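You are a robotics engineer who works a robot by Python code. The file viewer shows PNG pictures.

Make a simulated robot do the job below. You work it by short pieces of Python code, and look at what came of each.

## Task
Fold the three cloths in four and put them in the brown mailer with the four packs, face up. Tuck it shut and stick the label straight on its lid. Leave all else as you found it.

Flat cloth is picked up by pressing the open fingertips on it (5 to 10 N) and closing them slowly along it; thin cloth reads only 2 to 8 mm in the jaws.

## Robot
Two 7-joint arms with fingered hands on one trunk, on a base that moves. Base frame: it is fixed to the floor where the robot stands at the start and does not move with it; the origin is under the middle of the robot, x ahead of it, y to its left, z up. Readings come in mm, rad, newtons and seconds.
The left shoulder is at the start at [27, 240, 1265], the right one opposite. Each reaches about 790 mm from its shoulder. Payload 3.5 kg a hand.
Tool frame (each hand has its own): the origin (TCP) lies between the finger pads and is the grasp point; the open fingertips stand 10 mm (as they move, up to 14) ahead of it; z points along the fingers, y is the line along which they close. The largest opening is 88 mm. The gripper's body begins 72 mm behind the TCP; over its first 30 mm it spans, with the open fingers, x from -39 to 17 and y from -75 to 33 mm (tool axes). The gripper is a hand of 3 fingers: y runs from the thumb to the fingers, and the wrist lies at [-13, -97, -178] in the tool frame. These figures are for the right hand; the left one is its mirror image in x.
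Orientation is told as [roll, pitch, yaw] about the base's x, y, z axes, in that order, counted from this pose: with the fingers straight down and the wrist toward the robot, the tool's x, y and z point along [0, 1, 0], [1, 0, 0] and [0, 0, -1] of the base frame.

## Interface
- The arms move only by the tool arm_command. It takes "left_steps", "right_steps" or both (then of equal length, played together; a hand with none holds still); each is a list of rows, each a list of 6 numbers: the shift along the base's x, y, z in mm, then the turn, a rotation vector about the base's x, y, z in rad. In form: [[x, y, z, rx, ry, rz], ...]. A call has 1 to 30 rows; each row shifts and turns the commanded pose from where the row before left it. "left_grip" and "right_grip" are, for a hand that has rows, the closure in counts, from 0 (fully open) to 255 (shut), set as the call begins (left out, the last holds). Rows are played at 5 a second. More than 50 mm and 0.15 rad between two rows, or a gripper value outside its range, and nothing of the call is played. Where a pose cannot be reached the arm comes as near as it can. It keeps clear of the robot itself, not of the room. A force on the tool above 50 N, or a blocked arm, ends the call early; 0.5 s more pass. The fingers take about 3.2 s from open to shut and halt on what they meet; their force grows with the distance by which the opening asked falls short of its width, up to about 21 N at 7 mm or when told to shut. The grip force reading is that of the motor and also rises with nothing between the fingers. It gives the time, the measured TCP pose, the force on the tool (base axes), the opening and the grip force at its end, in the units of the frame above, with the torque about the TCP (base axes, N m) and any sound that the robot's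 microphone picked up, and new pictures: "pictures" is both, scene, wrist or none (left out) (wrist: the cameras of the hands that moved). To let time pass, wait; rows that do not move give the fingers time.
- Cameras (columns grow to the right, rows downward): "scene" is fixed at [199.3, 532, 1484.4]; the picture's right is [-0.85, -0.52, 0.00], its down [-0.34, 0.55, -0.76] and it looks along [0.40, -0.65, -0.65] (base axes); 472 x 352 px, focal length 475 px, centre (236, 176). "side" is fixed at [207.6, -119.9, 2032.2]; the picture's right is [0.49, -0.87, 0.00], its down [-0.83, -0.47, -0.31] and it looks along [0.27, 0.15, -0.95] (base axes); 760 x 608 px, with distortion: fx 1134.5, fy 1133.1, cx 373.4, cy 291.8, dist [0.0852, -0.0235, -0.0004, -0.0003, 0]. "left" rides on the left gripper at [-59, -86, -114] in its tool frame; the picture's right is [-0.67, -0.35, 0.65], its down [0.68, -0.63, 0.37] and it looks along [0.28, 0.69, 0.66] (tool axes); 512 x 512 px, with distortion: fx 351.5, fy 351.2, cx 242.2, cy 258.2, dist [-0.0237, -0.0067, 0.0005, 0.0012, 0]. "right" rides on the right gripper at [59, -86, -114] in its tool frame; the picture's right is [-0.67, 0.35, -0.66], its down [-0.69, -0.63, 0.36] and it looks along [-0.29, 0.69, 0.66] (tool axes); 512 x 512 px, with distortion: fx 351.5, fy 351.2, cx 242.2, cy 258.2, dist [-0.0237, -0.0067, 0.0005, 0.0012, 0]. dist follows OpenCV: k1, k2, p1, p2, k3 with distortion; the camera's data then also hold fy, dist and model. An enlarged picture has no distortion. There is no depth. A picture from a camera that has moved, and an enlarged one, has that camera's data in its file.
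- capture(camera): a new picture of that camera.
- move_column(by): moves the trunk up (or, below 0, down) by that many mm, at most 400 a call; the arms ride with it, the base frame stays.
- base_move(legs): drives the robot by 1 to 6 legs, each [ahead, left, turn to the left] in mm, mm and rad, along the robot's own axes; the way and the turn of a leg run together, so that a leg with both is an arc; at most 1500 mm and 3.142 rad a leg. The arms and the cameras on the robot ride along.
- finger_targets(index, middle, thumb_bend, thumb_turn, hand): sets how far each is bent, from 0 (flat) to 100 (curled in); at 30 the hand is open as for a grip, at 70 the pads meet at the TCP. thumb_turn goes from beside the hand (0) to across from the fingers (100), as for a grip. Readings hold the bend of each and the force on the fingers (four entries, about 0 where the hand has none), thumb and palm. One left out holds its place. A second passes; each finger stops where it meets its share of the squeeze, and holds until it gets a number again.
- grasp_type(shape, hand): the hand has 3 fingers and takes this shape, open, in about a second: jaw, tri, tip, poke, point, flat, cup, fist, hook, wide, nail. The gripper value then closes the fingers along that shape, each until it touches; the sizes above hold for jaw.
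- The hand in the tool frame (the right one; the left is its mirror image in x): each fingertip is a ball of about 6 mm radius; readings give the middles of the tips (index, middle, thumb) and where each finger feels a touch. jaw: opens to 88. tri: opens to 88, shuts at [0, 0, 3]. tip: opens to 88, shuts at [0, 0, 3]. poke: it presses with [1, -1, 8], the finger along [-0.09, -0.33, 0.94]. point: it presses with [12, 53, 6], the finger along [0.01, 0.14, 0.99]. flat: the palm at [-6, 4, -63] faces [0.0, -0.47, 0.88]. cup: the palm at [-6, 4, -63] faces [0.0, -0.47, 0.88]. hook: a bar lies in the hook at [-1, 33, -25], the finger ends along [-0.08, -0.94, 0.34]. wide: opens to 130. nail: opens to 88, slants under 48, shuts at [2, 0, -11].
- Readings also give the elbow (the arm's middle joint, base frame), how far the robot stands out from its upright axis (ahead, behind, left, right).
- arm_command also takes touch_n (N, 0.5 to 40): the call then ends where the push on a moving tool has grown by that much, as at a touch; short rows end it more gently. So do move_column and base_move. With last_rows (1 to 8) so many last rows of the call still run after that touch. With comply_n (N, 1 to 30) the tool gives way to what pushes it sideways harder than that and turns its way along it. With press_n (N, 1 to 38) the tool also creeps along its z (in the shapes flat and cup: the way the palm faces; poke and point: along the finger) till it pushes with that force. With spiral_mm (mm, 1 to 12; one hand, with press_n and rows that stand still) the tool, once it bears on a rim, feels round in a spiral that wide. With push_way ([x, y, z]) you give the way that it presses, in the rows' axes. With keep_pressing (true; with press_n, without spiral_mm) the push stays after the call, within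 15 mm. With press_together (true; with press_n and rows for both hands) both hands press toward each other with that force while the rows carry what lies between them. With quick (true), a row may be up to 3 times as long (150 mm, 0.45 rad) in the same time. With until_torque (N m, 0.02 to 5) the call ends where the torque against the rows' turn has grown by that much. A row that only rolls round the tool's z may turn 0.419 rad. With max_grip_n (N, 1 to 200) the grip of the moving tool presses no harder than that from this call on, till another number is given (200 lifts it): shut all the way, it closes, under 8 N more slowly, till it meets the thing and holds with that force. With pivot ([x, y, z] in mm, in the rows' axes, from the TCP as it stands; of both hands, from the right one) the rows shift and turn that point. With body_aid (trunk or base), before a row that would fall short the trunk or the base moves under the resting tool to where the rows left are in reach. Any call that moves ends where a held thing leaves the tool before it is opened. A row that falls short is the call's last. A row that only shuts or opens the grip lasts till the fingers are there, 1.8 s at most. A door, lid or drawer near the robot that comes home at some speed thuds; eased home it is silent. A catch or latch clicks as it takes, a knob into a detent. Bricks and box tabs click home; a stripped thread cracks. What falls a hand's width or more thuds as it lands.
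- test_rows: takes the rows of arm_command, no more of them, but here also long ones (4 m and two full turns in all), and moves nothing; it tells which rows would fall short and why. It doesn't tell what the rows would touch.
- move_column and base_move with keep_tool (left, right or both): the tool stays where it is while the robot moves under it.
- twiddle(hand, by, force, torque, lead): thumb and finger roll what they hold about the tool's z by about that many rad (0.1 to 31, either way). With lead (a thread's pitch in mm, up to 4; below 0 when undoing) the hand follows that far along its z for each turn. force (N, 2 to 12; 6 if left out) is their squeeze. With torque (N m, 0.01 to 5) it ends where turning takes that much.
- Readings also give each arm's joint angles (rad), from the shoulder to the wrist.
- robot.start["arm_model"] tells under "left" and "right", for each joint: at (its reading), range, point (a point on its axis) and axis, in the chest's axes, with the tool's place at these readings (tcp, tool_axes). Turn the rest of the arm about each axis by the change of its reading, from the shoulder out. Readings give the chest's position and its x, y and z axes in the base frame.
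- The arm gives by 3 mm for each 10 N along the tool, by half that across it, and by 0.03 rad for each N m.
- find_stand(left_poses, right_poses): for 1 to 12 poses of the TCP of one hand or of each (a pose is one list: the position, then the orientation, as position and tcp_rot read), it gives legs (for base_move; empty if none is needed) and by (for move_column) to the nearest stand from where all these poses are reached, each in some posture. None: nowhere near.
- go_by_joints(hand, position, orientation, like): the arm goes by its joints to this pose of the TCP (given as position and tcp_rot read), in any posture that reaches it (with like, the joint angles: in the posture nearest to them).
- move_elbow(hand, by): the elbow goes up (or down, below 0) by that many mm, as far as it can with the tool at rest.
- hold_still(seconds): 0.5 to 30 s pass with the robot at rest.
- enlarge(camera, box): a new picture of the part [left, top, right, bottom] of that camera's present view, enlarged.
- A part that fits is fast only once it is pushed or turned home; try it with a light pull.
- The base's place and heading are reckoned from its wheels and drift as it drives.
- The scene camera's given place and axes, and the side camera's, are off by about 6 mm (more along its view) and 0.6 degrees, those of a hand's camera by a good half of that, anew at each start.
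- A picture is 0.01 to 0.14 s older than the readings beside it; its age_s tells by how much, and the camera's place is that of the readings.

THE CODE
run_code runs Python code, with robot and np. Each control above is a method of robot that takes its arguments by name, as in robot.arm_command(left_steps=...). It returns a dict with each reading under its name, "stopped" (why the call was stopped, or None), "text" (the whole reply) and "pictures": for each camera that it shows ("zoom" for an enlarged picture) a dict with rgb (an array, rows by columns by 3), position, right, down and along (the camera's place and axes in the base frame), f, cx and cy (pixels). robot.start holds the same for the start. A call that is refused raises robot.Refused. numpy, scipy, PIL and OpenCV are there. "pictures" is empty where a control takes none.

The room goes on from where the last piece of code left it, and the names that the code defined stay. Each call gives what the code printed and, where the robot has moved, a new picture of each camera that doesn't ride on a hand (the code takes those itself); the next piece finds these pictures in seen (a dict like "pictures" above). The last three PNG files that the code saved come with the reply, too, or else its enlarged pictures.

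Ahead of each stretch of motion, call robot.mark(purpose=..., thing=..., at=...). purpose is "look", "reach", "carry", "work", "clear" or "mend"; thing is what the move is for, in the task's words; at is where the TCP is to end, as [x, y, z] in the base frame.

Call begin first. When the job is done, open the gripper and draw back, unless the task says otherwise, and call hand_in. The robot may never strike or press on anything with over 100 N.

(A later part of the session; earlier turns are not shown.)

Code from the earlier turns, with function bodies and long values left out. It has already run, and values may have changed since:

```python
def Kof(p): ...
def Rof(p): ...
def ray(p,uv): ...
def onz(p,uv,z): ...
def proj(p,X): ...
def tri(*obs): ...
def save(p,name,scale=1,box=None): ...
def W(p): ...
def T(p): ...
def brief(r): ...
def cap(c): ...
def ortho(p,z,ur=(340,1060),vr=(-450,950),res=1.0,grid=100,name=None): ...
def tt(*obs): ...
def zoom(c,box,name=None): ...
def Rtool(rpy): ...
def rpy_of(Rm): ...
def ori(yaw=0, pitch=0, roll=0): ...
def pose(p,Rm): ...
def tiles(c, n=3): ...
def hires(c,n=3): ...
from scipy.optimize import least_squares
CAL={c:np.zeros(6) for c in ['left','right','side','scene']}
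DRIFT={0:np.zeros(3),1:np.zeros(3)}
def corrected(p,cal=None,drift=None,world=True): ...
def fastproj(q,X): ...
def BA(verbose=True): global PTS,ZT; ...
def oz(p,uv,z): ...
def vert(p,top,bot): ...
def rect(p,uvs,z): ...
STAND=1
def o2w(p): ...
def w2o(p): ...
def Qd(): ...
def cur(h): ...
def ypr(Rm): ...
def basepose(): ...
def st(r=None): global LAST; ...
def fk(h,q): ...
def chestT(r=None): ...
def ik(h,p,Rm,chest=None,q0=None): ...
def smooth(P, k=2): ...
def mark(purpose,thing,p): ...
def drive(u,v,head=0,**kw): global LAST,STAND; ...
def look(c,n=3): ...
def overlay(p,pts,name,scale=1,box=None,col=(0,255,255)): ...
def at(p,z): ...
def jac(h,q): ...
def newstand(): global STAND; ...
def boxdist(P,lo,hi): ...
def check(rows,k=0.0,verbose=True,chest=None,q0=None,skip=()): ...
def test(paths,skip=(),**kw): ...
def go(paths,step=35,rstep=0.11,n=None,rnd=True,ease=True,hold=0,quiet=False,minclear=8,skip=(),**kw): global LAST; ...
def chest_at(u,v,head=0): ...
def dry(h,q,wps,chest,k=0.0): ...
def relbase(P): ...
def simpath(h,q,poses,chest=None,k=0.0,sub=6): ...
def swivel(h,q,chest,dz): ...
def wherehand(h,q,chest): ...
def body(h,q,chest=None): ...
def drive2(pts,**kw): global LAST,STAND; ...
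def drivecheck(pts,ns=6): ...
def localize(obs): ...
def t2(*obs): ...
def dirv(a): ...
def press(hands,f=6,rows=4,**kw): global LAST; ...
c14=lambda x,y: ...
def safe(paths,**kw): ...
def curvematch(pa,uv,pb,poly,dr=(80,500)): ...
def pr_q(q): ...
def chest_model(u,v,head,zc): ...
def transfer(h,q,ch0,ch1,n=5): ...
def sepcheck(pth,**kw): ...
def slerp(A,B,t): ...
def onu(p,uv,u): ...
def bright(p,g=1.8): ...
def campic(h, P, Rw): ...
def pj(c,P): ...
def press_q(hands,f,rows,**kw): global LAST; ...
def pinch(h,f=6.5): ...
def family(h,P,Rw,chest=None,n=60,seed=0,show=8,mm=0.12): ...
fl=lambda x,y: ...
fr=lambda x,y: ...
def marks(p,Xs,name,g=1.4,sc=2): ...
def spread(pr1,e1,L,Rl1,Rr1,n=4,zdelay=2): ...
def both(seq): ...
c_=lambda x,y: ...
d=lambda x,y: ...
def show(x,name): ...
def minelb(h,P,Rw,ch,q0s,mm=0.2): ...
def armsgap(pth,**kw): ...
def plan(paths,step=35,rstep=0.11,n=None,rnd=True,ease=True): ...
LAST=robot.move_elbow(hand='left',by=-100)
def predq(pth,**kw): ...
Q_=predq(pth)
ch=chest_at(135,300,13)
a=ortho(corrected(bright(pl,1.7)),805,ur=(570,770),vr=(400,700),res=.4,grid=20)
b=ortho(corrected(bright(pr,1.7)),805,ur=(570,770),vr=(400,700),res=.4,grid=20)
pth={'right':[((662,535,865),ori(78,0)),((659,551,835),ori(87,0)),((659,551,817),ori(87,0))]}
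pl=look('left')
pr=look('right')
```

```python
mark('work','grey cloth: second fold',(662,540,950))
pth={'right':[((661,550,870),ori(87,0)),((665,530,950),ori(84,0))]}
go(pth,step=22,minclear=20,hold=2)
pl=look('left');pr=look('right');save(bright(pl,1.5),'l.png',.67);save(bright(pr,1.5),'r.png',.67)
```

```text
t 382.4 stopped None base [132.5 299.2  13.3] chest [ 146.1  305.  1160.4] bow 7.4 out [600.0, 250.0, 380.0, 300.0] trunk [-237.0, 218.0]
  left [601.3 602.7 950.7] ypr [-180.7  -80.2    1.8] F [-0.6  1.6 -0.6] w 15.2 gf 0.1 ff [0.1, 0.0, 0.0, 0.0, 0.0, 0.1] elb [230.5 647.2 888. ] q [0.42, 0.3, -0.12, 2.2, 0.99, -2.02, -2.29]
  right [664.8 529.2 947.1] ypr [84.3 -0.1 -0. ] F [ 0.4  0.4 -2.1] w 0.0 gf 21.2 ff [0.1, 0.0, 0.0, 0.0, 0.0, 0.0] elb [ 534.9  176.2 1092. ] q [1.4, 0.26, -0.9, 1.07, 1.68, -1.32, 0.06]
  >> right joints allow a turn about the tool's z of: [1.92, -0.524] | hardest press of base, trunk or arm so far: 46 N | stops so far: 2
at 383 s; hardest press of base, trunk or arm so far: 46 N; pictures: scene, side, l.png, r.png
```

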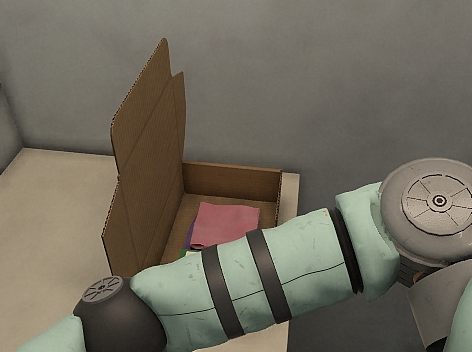

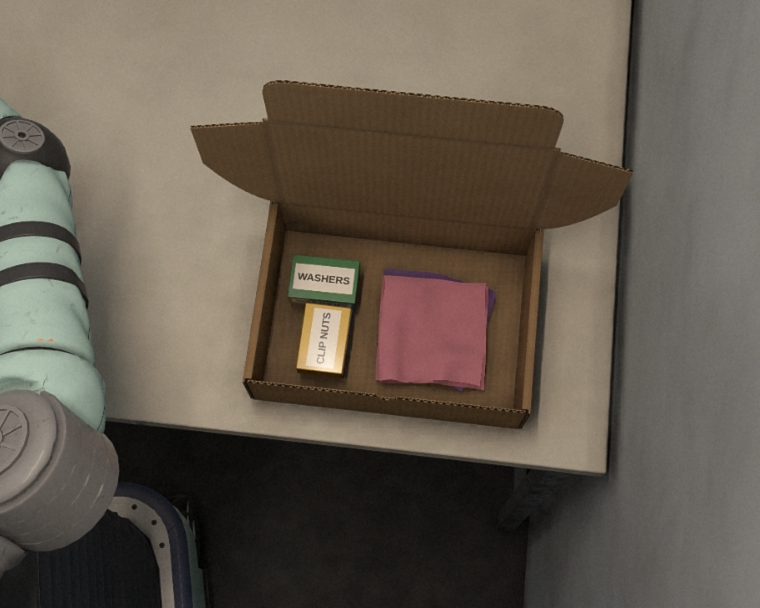

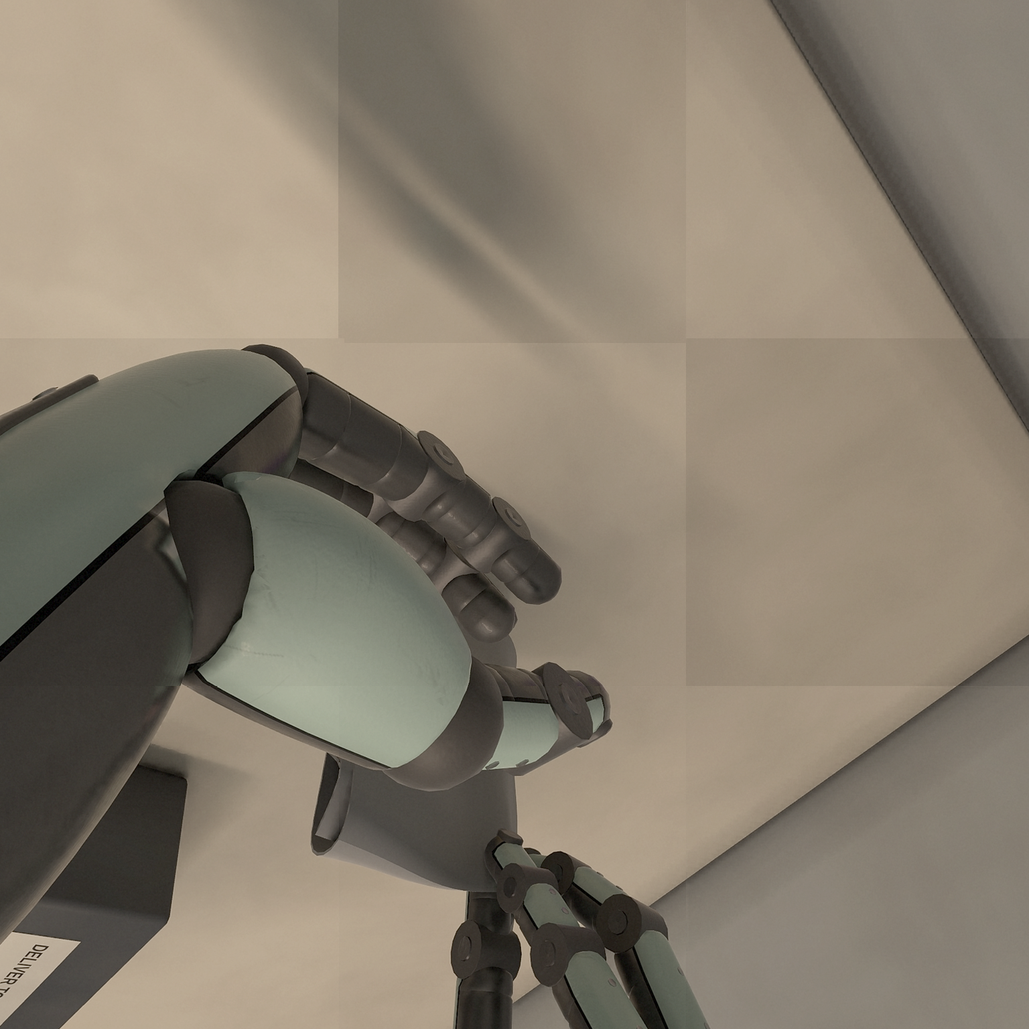

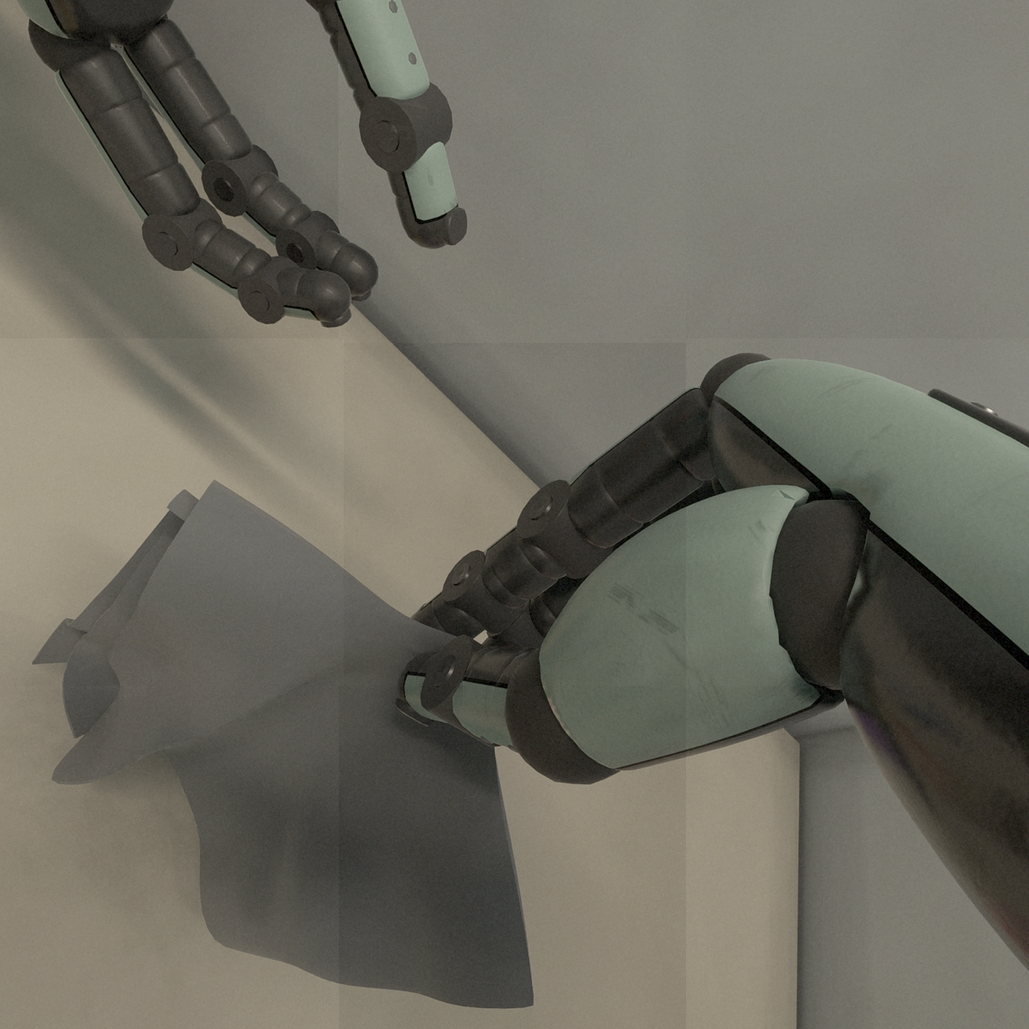

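```python
mark('carry','grey cloth: into the mailer',(548,-211,850))
pth={'right':[((640,495,1000),ori(72,0)),((570,465,1022),ori(60,0))]}
test(pth);armsgap(pth)
go(pth,step=30,minclear=25)
drivecheck([(114,266,-23)]);ch=chest_at(114,266,-23)
for h in ['left','right']: wherehand(h,LAST[h+'_joint angles'],ch)
q=dry('right',LAST['right_joint angles'],[((520,100,1020),ori(18,-5)),((450,-60,1020),ori(8,-12)),((410,-150,1014),ori(3,-17)),((385,-203,1000),ori(0,-20)),((380,-211,948),ori(0,-20)),((440,-211,928),ori(0,-18)),((505,-211,886),ori(0,-14)),((548,-211,848),ori(0,-10))],ch)
```

```text
6 rows: every row is in reach
  chk right {'wingL': (49, 'upper')} elbow end [ 558.6   95.5 1137.8] err 0.1 limits {}
gap [128, 130, 126, 118, 112, 110]
t 385.4 stopped None base [132.5 299.2  13.3] chest [ 145.8  304.6 1160.5] bow 7.4 out [540.0, 250.0, 380.0, 360.0] trunk [-237.0, 218.0]
  left [601.3 602.4 950.7] ypr [-180.8  -80.2    1.7] F [-0.7  1.5 -0.8] w 15.2 gf 0.1 ff [0.1, 0.1, 0.0, 0.1, 0.0, 0.1] elb [230.5 647.2 888. ] q [0.42, 0.3, -0.12, 2.2, 0.99, -2.02, -2.29]
  right [ 570.1  465.2 1021.4] ypr [59.6  0.1  0.2] F [ 1.2  0.1 -0.5] w 0.0 gf 21.3 ff [0.0, 0.0, 0.0, 0.1, 0.0, 0.1] elb [ 557.5   92.3 1145. ] q [1.49, 0.6, -1.04, 1.87, 1.53, -1.53, 1.2]
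  >> right joints allow a turn about the tool's z of: [1.745, -1.92] | hardest press of base, trunk or arm so far: 46 N | stops so far: 2
drive {'table': (29, 'left', 'upper'), 'disp': (11, 'left', 'fing'), 'lid': (38, 'right', 'upper'), 'wingL': (57, 'right', 'upper')}
    left tcp [670.  233.2 953.4] ypr [142.4 -80.4   1.2] elbow [400.2 488.2 888.1]
    right tcp [ 563.4  140.8 1023.2] ypr [23.3  0.2  0.1] elbow [ 336.  -152.4 1144.5]
  right {'box': (21, 'palm'), 'lid': (11, 'palm')} elbows [[310.0, -186.0, 1161.0], [178.0, -267.0, 1182.0], [107.0, -279.0, 1199.0], [74.0, -278.0, 1206.0], [71.0, -280.0, 1188.0], [122.0, -279.0, 1153.0], [171.0, -264.0, 1111.0], [200.0, -246.0, 1080.0]] err 0.3 lim {}
at 386 s; hardest press of base, trunk or arm so far: 46 N; pictures: scene, side
```

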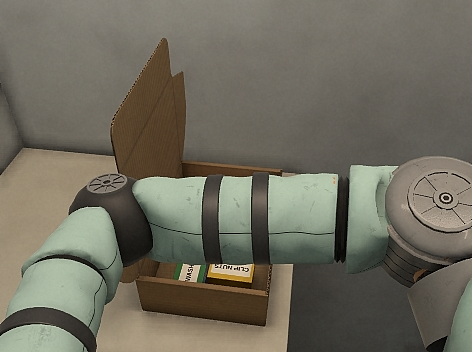

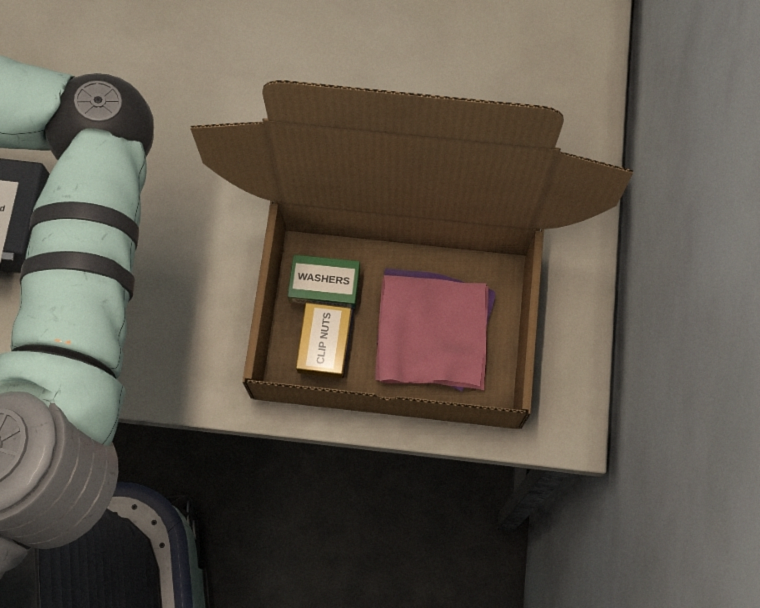

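```python
B3=(85,266,-22);drivecheck([B3]);ch=chest_at(*B3)
LAYG=[((520,100,1022),ori(18,-5)),((450,-60,1022),ori(8,-12)),((410,-150,1016),ori(3,-17)),((385,-203,1000),ori(0,-20)),((380,-211,948),ori(0,-20)),((440,-211,928),ori(0,-18)),((505,-211,886),ori(0,-14)),((548,-211,848),ori(0,-10))]
q=dry('right',LAST['right_joint angles'],LAYG,ch)
drive2([B3])
pl=look('left');pr=look('right');save(bright(pl,1.5),'l.png',.67);save(bright(pr,1.5),'r.png',.67)
z=zoom('side',[220,190,570,470]);save(z,'z.png',1.3)
```

```text
drive {'table': (29, 'left', 'upper'), 'disp': (11, 'left', 'fing'), 'lid': (42, 'right', 'upper'), 'wingL': (59, 'right', 'upper')}
  right {'box': (21, 'palm'), 'lid': (10, 'palm')} elbows [[294.0, -176.0, 1159.0], [174.0, -260.0, 1179.0], [107.0, -277.0, 1192.0], [75.0, -279.0, 1197.0], [70.0, -281.0, 1177.0], [121.0, -275.0, 1145.0], [169.0, -255.0, 1106.0], [199.0, -234.0, 1077.0]] err 0.3 lim {}
t 387.7 stopped None base [ 84.9 269.  -21.4] chest [  98.   265.  1160.5] bow 7.4 out [540.0, 250.0, 380.0, 360.0] trunk [-237.0, 217.0]
  left [642.  248.3 950.4] ypr [144.5 -80.2   2. ] F [-0.1  1.3  0.1] w 15.2 gf 0.1 ff [0.1, 0.0, 0.1, 0.0, 0.0, 0.0] elb [362.7 496.5 888. ] q [0.42, 0.3, -0.12, 2.2, 0.99, -2.02, -2.29]
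  right [ 538.   153.8 1021.2] ypr [24.7  0.1  0.2] F [ 0.2 -1.2 -2.3] w 0.0 gf 21.1 ff [0.1, 0.1, 0.0, 0.0, 0.0, 0.0] elb [ 313.8 -144.5 1145. ] q [1.49, 0.6, -1.04, 1.87, 1.53, -1.53, 1.2]
  >> hardest press of base, trunk or arm so far: 46 N | stops so far: 2
at 389 s; hardest press of base, trunk or arm so far: 46 N; pictures: scene, side, l.png, r.png, z.png
```

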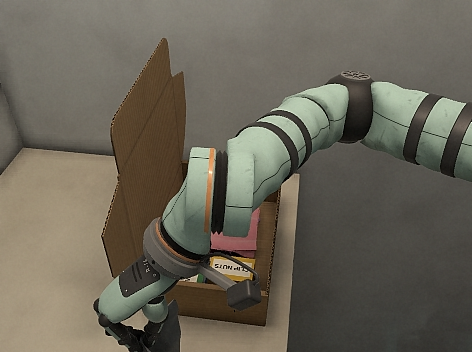

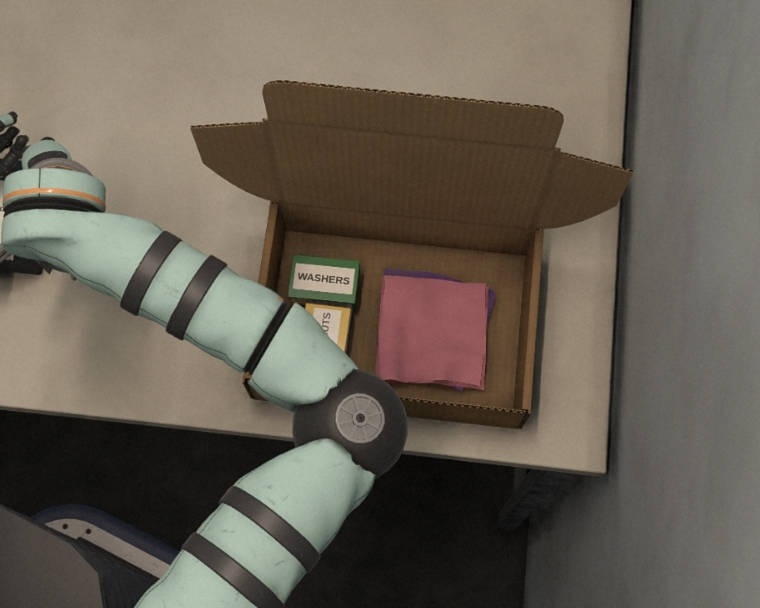

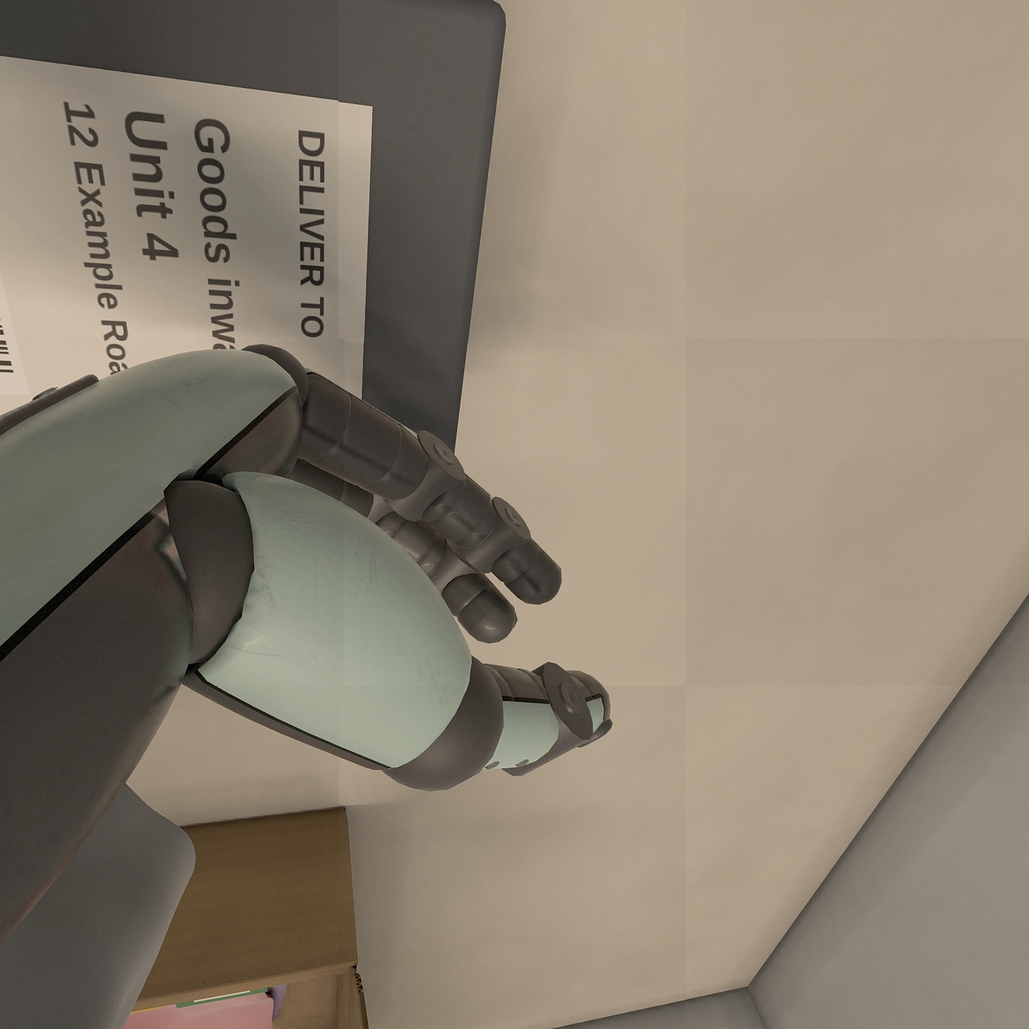

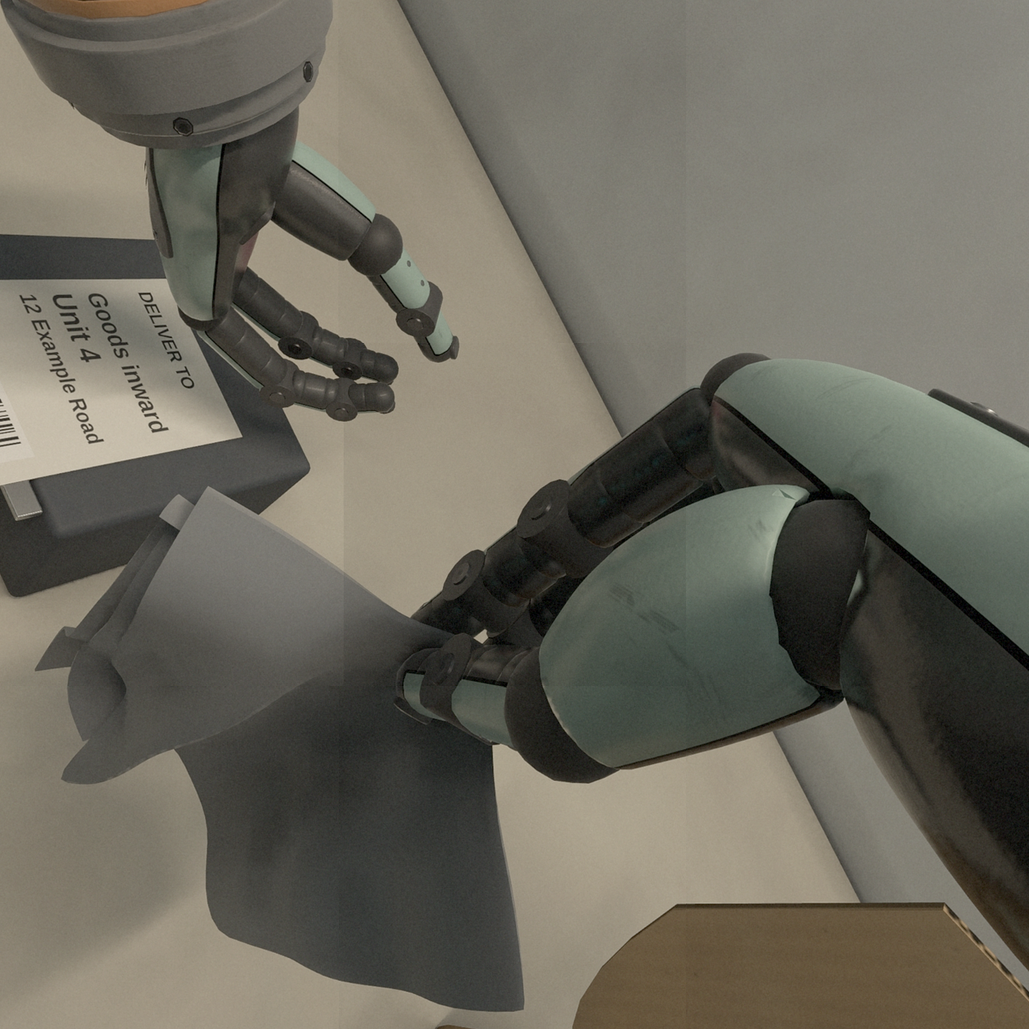

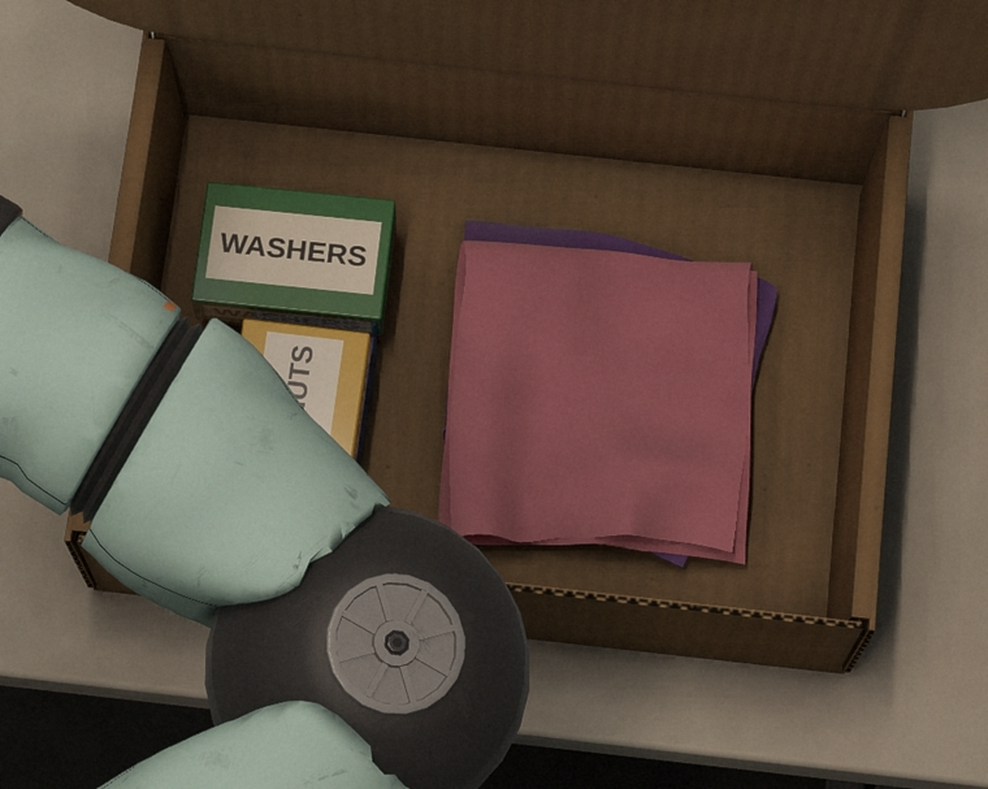

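```python
k=1/.67
localize([(pl,'lab_TL',np.array((372,106))*k),(pr,'lab_TR',np.array((243,437))*k)])
print(cur('right')[0])
test({'right':LAYG[:4]})
go({'right':LAYG[:4]},minclear=15)
pr=look('right');overlay(corrected(bright(pr,1.5)),{n:PTS[n] for n in PTS if n.startswith('box') or n in('wingL','wingR','lidL','tabBL','tabFR')},'r.png',scale=.67)
```

```text
drift [-6.4 19.1] -1.96 res [ 1.2 13.3] base [ 82.2 286.3 -23.7]
[ 530.4  153.3 1021.2]
13 rows: every row is in reach
  chk right {} elbow end [  70.9 -259.6 1187.9] err 0.3 limits {}
t 392.4 stopped None base [ 82.2 286.3 -23.7] chest [  93.9  279.9 1160.5] bow 7.4 out [540.0, 250.0, 380.0, 570.0] trunk [-237.0, 217.0]
  left [637.3 242.2 950.9] ypr [141.6 -80.2   1.3] F [0.2 1.4 0.1] w 15.2 gf 0.0 ff [0.0, 0.1, 0.1, 0.0, 0.0, 0.0] elb [368.7 502.7 888. ] q [0.42, 0.3, -0.12, 2.2, 0.99, -2.02, -2.29]
  right [ 384.8 -203.3  999.5] ypr [  0. -20.   0.] F [ 1.8 -2.  -1.6] w 0.0 gf 20.7 ff [0.1, 0.0, 0.0, 0.0, 0.0, 0.0] elb [  68.2 -259.4 1191. ] q [1.17, 1.47, -0.91, 1.86, 2.04, -1.57, 0.73]
  >> right joints allow a turn about the tool's z of: [2.269, -1.222] | hardest press of base, trunk or arm so far: 46 N | stops so far: 2
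at 392 s; hardest press of base, trunk or arm so far: 46 N; pictures: scene, side, r.png
```

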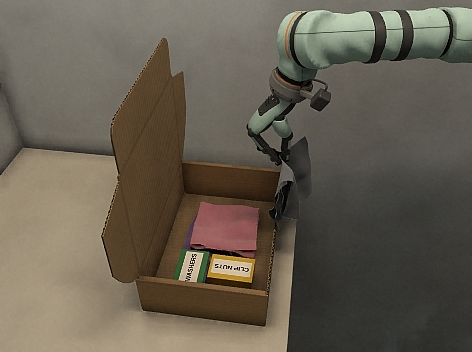

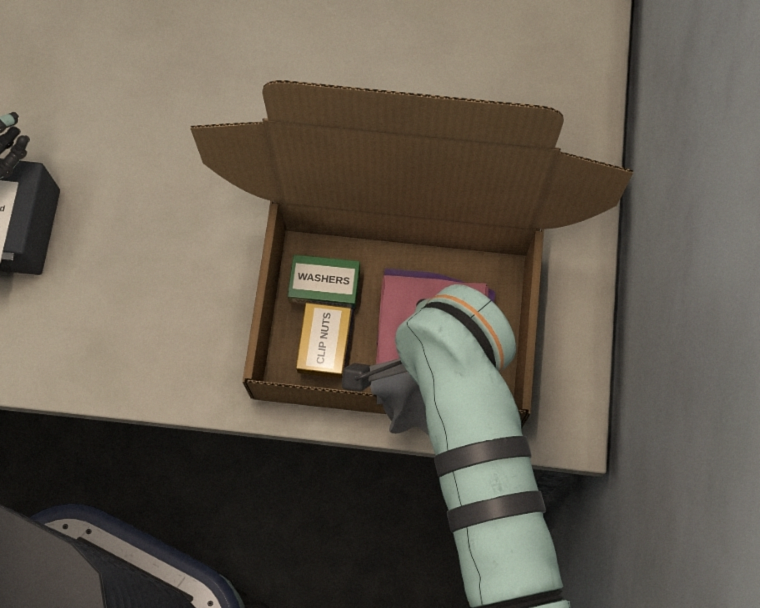

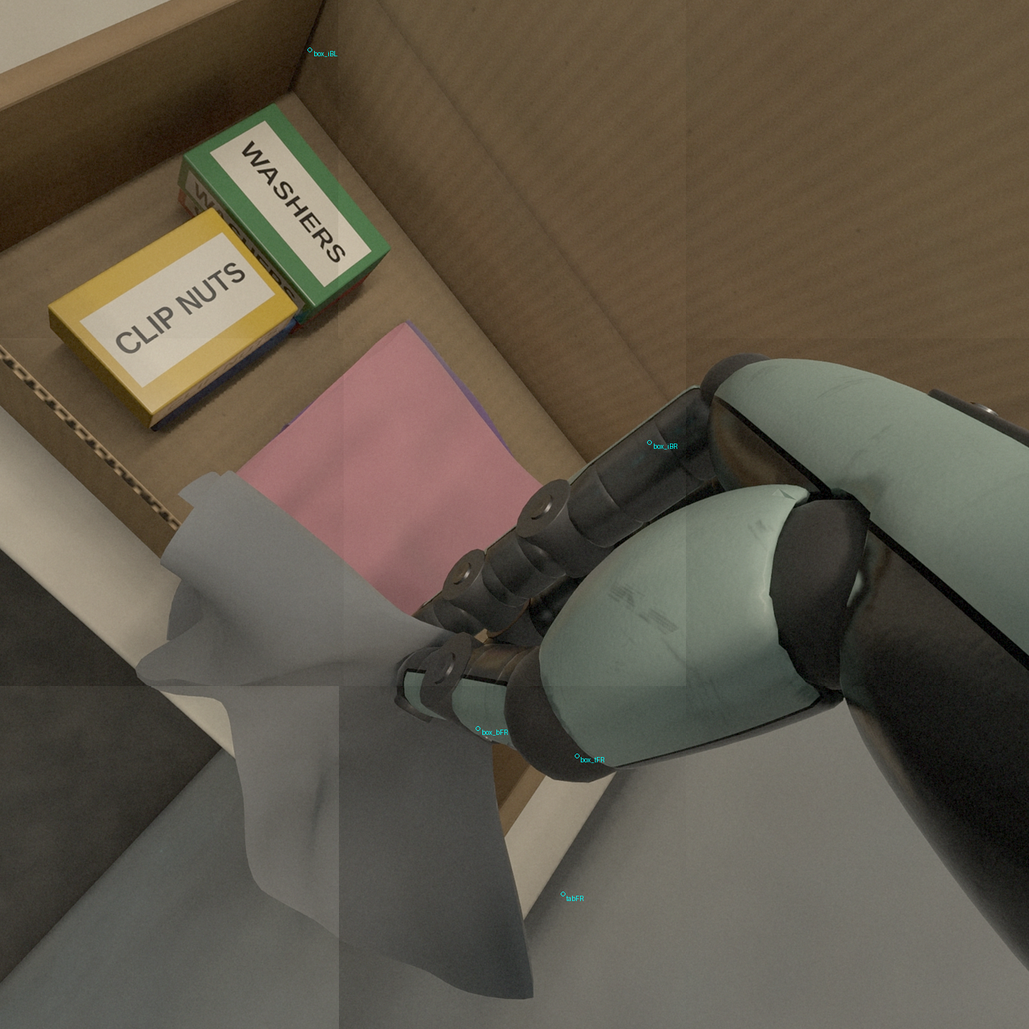

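```python
localize([(pl,'lab_TL',np.array((372,106))*k),(pr,'box_iBL',np.array((293,92))*k)])
localize([(pl,'lab_TL',np.array((372,106))*k),(pr,'box_iBL',np.array((293,92))*k)])
st()
ortho(corrected(bright(pr,1.5)),830,ur=(360,640),vr=(-330,0),res=.4,grid=20,name='o.png')
z=zoom('side',[220,190,570,470]);z['cam']='side';z['stand']=STAND
ortho(corrected(bright(z,1.5)),830,ur=(360,640),vr=(-330,0),res=.4,grid=20,name='o2.png')
z=zoom('scene',[200,60,360,260]);save(z,'z.png',2)
```

```text
drift [-0.2  8.3] -0.63 res [ 1.  22.7] base [ 83.5 273.9 -22.4]
drift [-0.1  8.1] -0.6 res [ 1.1 22.4] base [ 83.5 273.6 -22.3]
t 392.4 stopped None base [ 83.5 273.6 -22.3] chest [  95.4  267.6 1160.5] bow 7.4 out [540.0, 250.0, 380.0, 570.0] trunk [-237.0, 217.0]
  left [639.5 242.8 950.9] ypr [143.  -80.2   1.3] F [0.2 1.4 0.1] w 15.2 gf 0.0 ff [0.0, 0.1, 0.1, 0.0, 0.0, 0.0] elb [364.8 496.8 888. ] q [0.42, 0.3, -0.12, 2.2, 0.99, -2.02, -2.29]
  right [ 397.7 -208.6  999.5] ypr [  1.4 -20.   -0. ] F [ 1.8 -2.  -1.6] w 0.0 gf 20.7 ff [0.1, 0.0, 0.0, 0.0, 0.0, 0.0] elb [  82.6 -272.2 1191. ] q [1.17, 1.47, -0.91, 1.86, 2.04, -1.57, 0.73]
  >> right joints allow a turn about the tool's z of: [2.269, -1.222] | hardest press of base, trunk or arm so far: 46 N | stops so far: 2
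at 392 s; hardest press of base, trunk or arm so far: 46 N; pictures: o.png, o2.png, z.png
```

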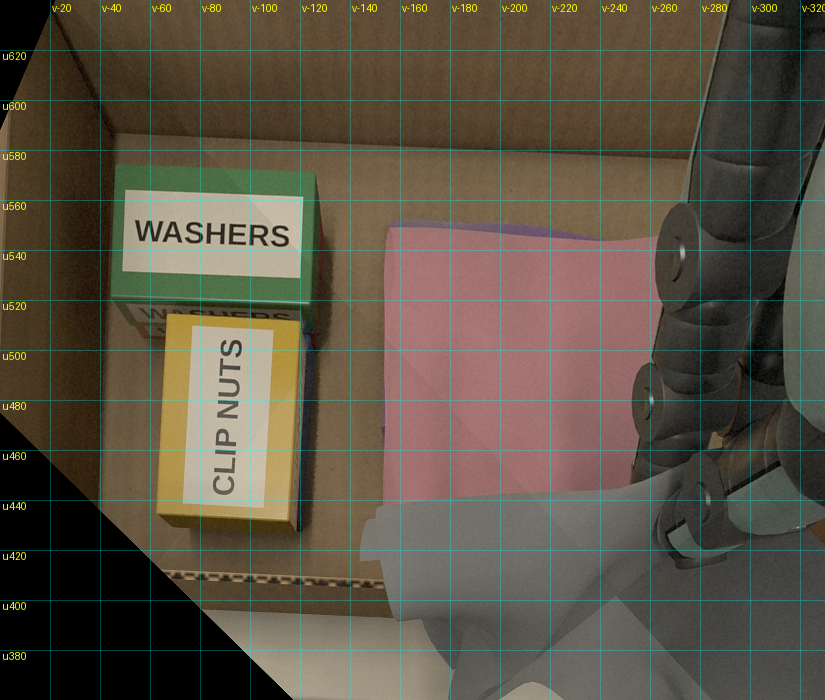

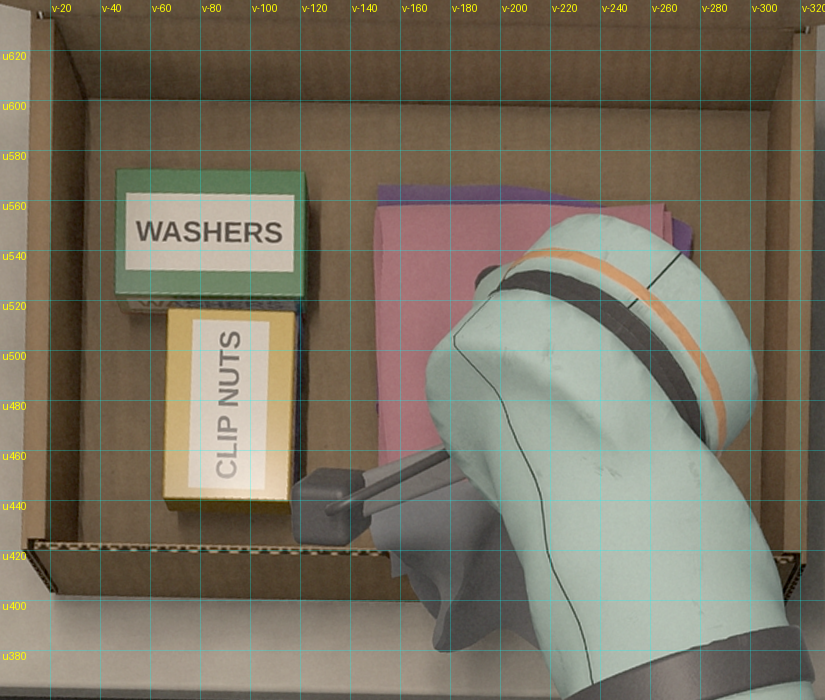

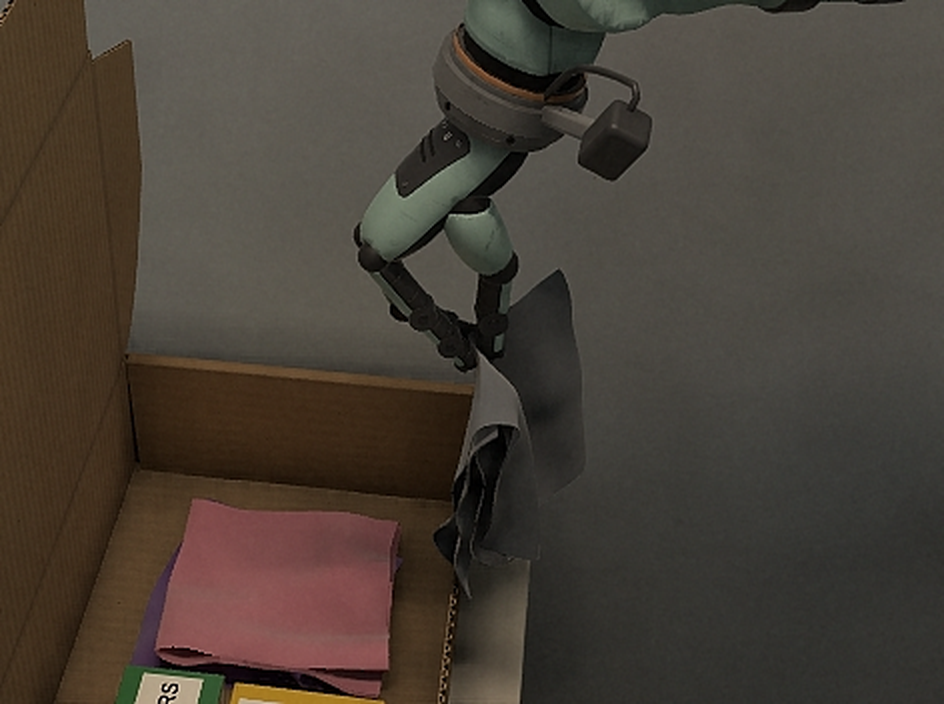

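```python
zs=zoom('side',[220,190,570,470]);zs['cam']='side';zs['stand']=STAND
save(bright(zs,1.5),'z.png',1.3);print(zs['rgb'].shape)
save(bright(pr,1.5),'r.png',1.4,box=(0,100,700,750))
```

```text
(607, 760, 3)
at 392 s; hardest press of base, trunk or arm so far: 46 N; pictures: z.png, r.png
```

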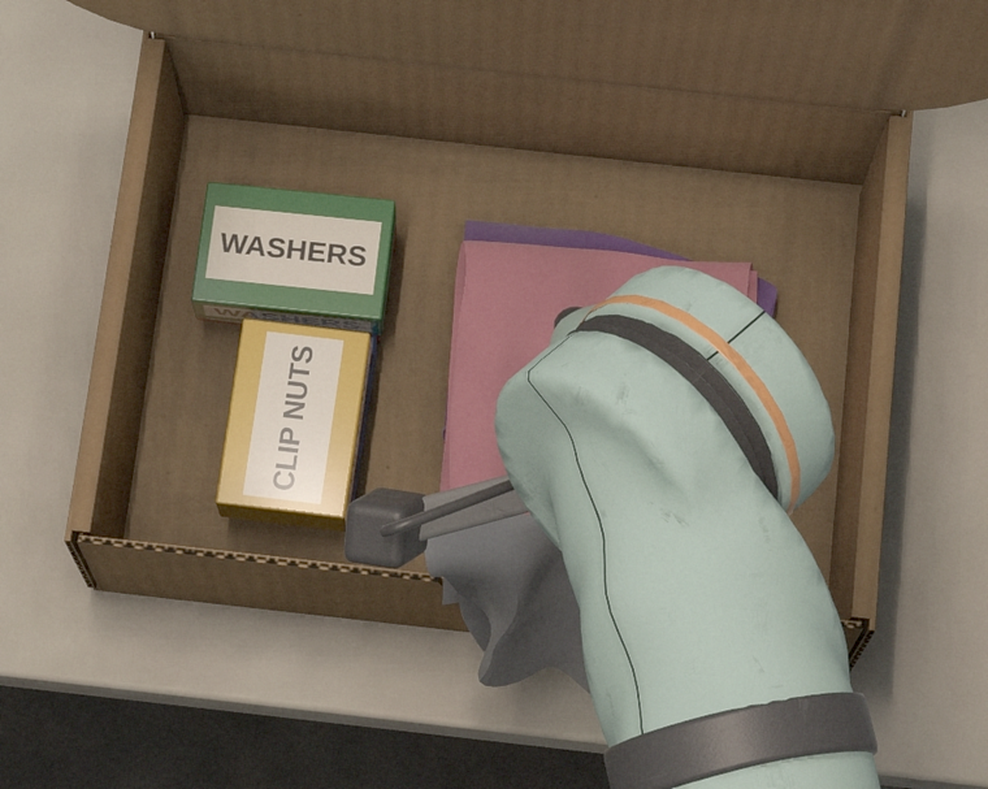

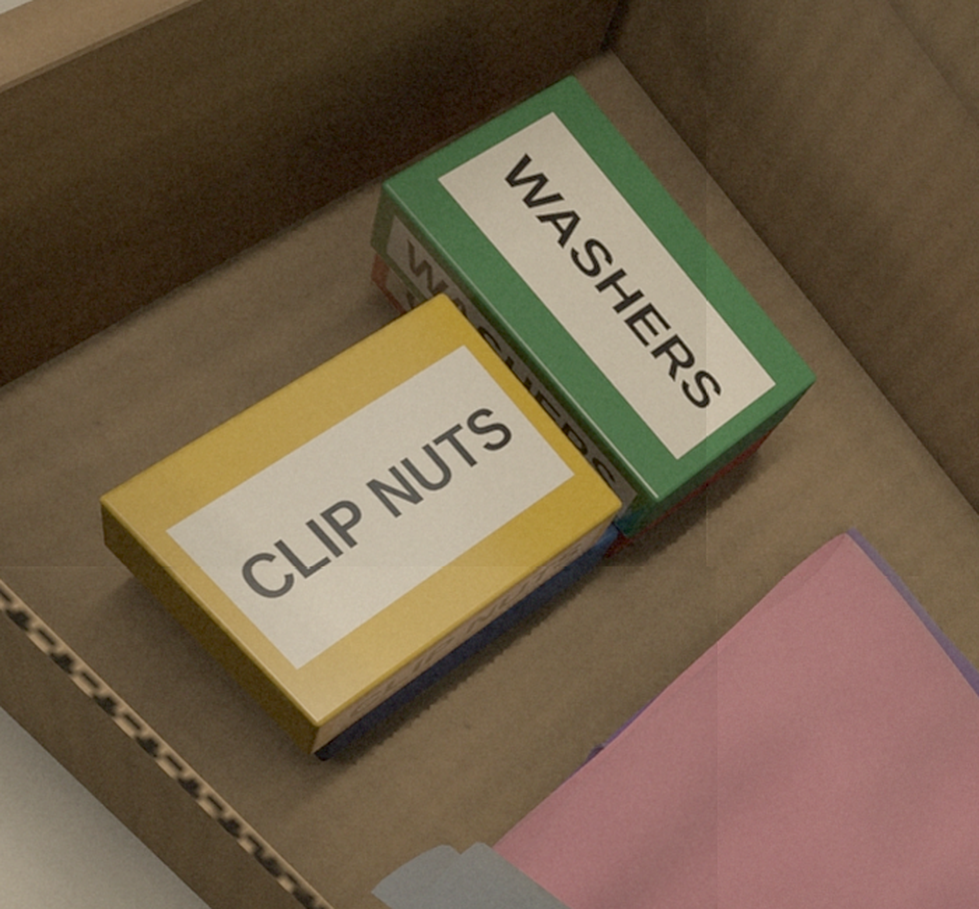

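```python
A=[(214,206),(381,222),(374,294),(205,277),(266,331),(342,339),(320,504),(243,495),(188,114),(466,240)]
B=[(554,112),(775,385),(677,459),(438,180),(466,345),(574,474),(298,668),(166,530),(611,50),(846,534)]
A=np.array(A)/1.3;B=np.array(B)/1.4+[0,100]
kk=STAND
def f(x):
    dr=dict(DRIFT);dr[kk]=x[:3];zs_=[x[3]]*4+[x[4]]*4+[x[5],x[6]];r=[]
    for a,b,zz in zip(A,B,zs_): r.append((fastproj(corrected(pr,CAL,dr),W(oz(corrected(zs),a,zz)))-b)/2)
    r.append((fastproj(corrected(pl,CAL,dr),PTS['lab_TL'])-np.array((372,106))*k)/15)
    return np.concatenate([np.ravel(a) for a in r])
s_=least_squares(f,np.r_[DRIFT[kk],849,849,809,825],x_scale=[1,1,.002,1,1,1,1]);print(s_.x,np.round(s_.fun*2))
DRIFT[kk]=s_.x[:3];st()
```

```text
[  1.    1.4   0.  849.8 850.4 806.2 827.2] [-3.  0. -1. -1.  1.  1.  0. -0. -2. -1. -0. -3.  1.  0.  2.  2. -1. -0.  1.  1.  3.  6.]
t 392.4 stopped None base [ 81.9 267.1 -21. ] chest [  93.8  261.3 1160.5] bow 7.4 out [540.0, 250.0, 380.0, 570.0] trunk [-237.0, 217.0]
  left [638.4 249.  950.9] ypr [144.3 -80.2   1.3] F [0.2 1.4 0.1] w 15.2 gf 0.0 ff [0.0, 0.1, 0.1, 0.0, 0.0, 0.0] elb [357.9 496.7 888. ] q [0.42, 0.3, -0.12, 2.2, 0.99, -2.02, -2.29]
  right [ 407.  -207.8  999.5] ypr [  2.7 -20.   -0. ] F [ 1.8 -2.  -1.6] w 0.0 gf 20.7 ff [0.1, 0.0, 0.0, 0.0, 0.0, 0.0] elb [  93.4 -278.6 1191. ] q [1.17, 1.47, -0.91, 1.86, 2.04, -1.57, 0.73]
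  >> right joints allow a turn about the tool's z of: [2.269, -1.222] | hardest press of base, trunk or arm so far: 46 N | stops so far: 2
at 392 s; hardest press of base, trunk or arm so far: 46 N; pictures: none, as the robot has not moved
```

```python
pth={'right':[((380,-210,1000),ori(0,-20)),((378,-211,945),ori(0,-20)),((440,-211,922),ori(0,-18)),((475,-211,905),ori(0,-16)),((505,-211,883),ori(0,-14)),((530,-211,860),ori(0,-12)),((548,-211,846),ori(0,-10))]}
test(pth,skip=('box',),step=20)
go(pth,step=20,skip=('box',),minclear=4)
pr=look('right');save(bright(pr,1.5),'r.png',.67)
z=zoom('scene',[150,130,310,330]);save(bright(z,1.4),'z.png',2)
```

```text
15 rows: every row is in reach
  chk right {'lid': (11, 'palm')} elbow end [ 199.  -235.3 1077.4] err 0.2 limits {}
t 395.9 stopped None base [ 81.9 267.1 -21. ] chest [  94.4  261.2 1160.5] bow 7.4 out [660.0, 250.0, 380.0, 500.0] trunk [-237.0, 217.0]
  left [638.4 249.2 950.9] ypr [144.4 -80.2   1.4] F [ 0.6  1.8 -0.1] w 15.2 gf 0.0 ff [0.0, 0.0, 0.0, 0.0, 0.0, 0.0] elb [357.9 496.7 888. ] q [0.42, 0.3, -0.12, 2.2, 0.99, -2.02, -2.29]
  right [ 547.3 -211.2  846.4] ypr [ -0.1 -10.   -0.2] F [-1.2 -1.  -1.1] w 0.0 gf 21.0 ff [0.0, 0.0, 0.0, 0.0, 0.0, 0.0] elb [ 195.2 -235.7 1079. ] q [1.06, 0.96, -0.96, 1.31, 1.54, -1.17, 0.5]
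  >> right joints allow a turn about the tool's z of: [1.92, -0.873] | hardest press of base, trunk or arm so far: 46 N | stops so far: 2
at 396 s; hardest press of base, trunk or arm so far: 46 N; pictures: scene, side, r.png, z.png
```

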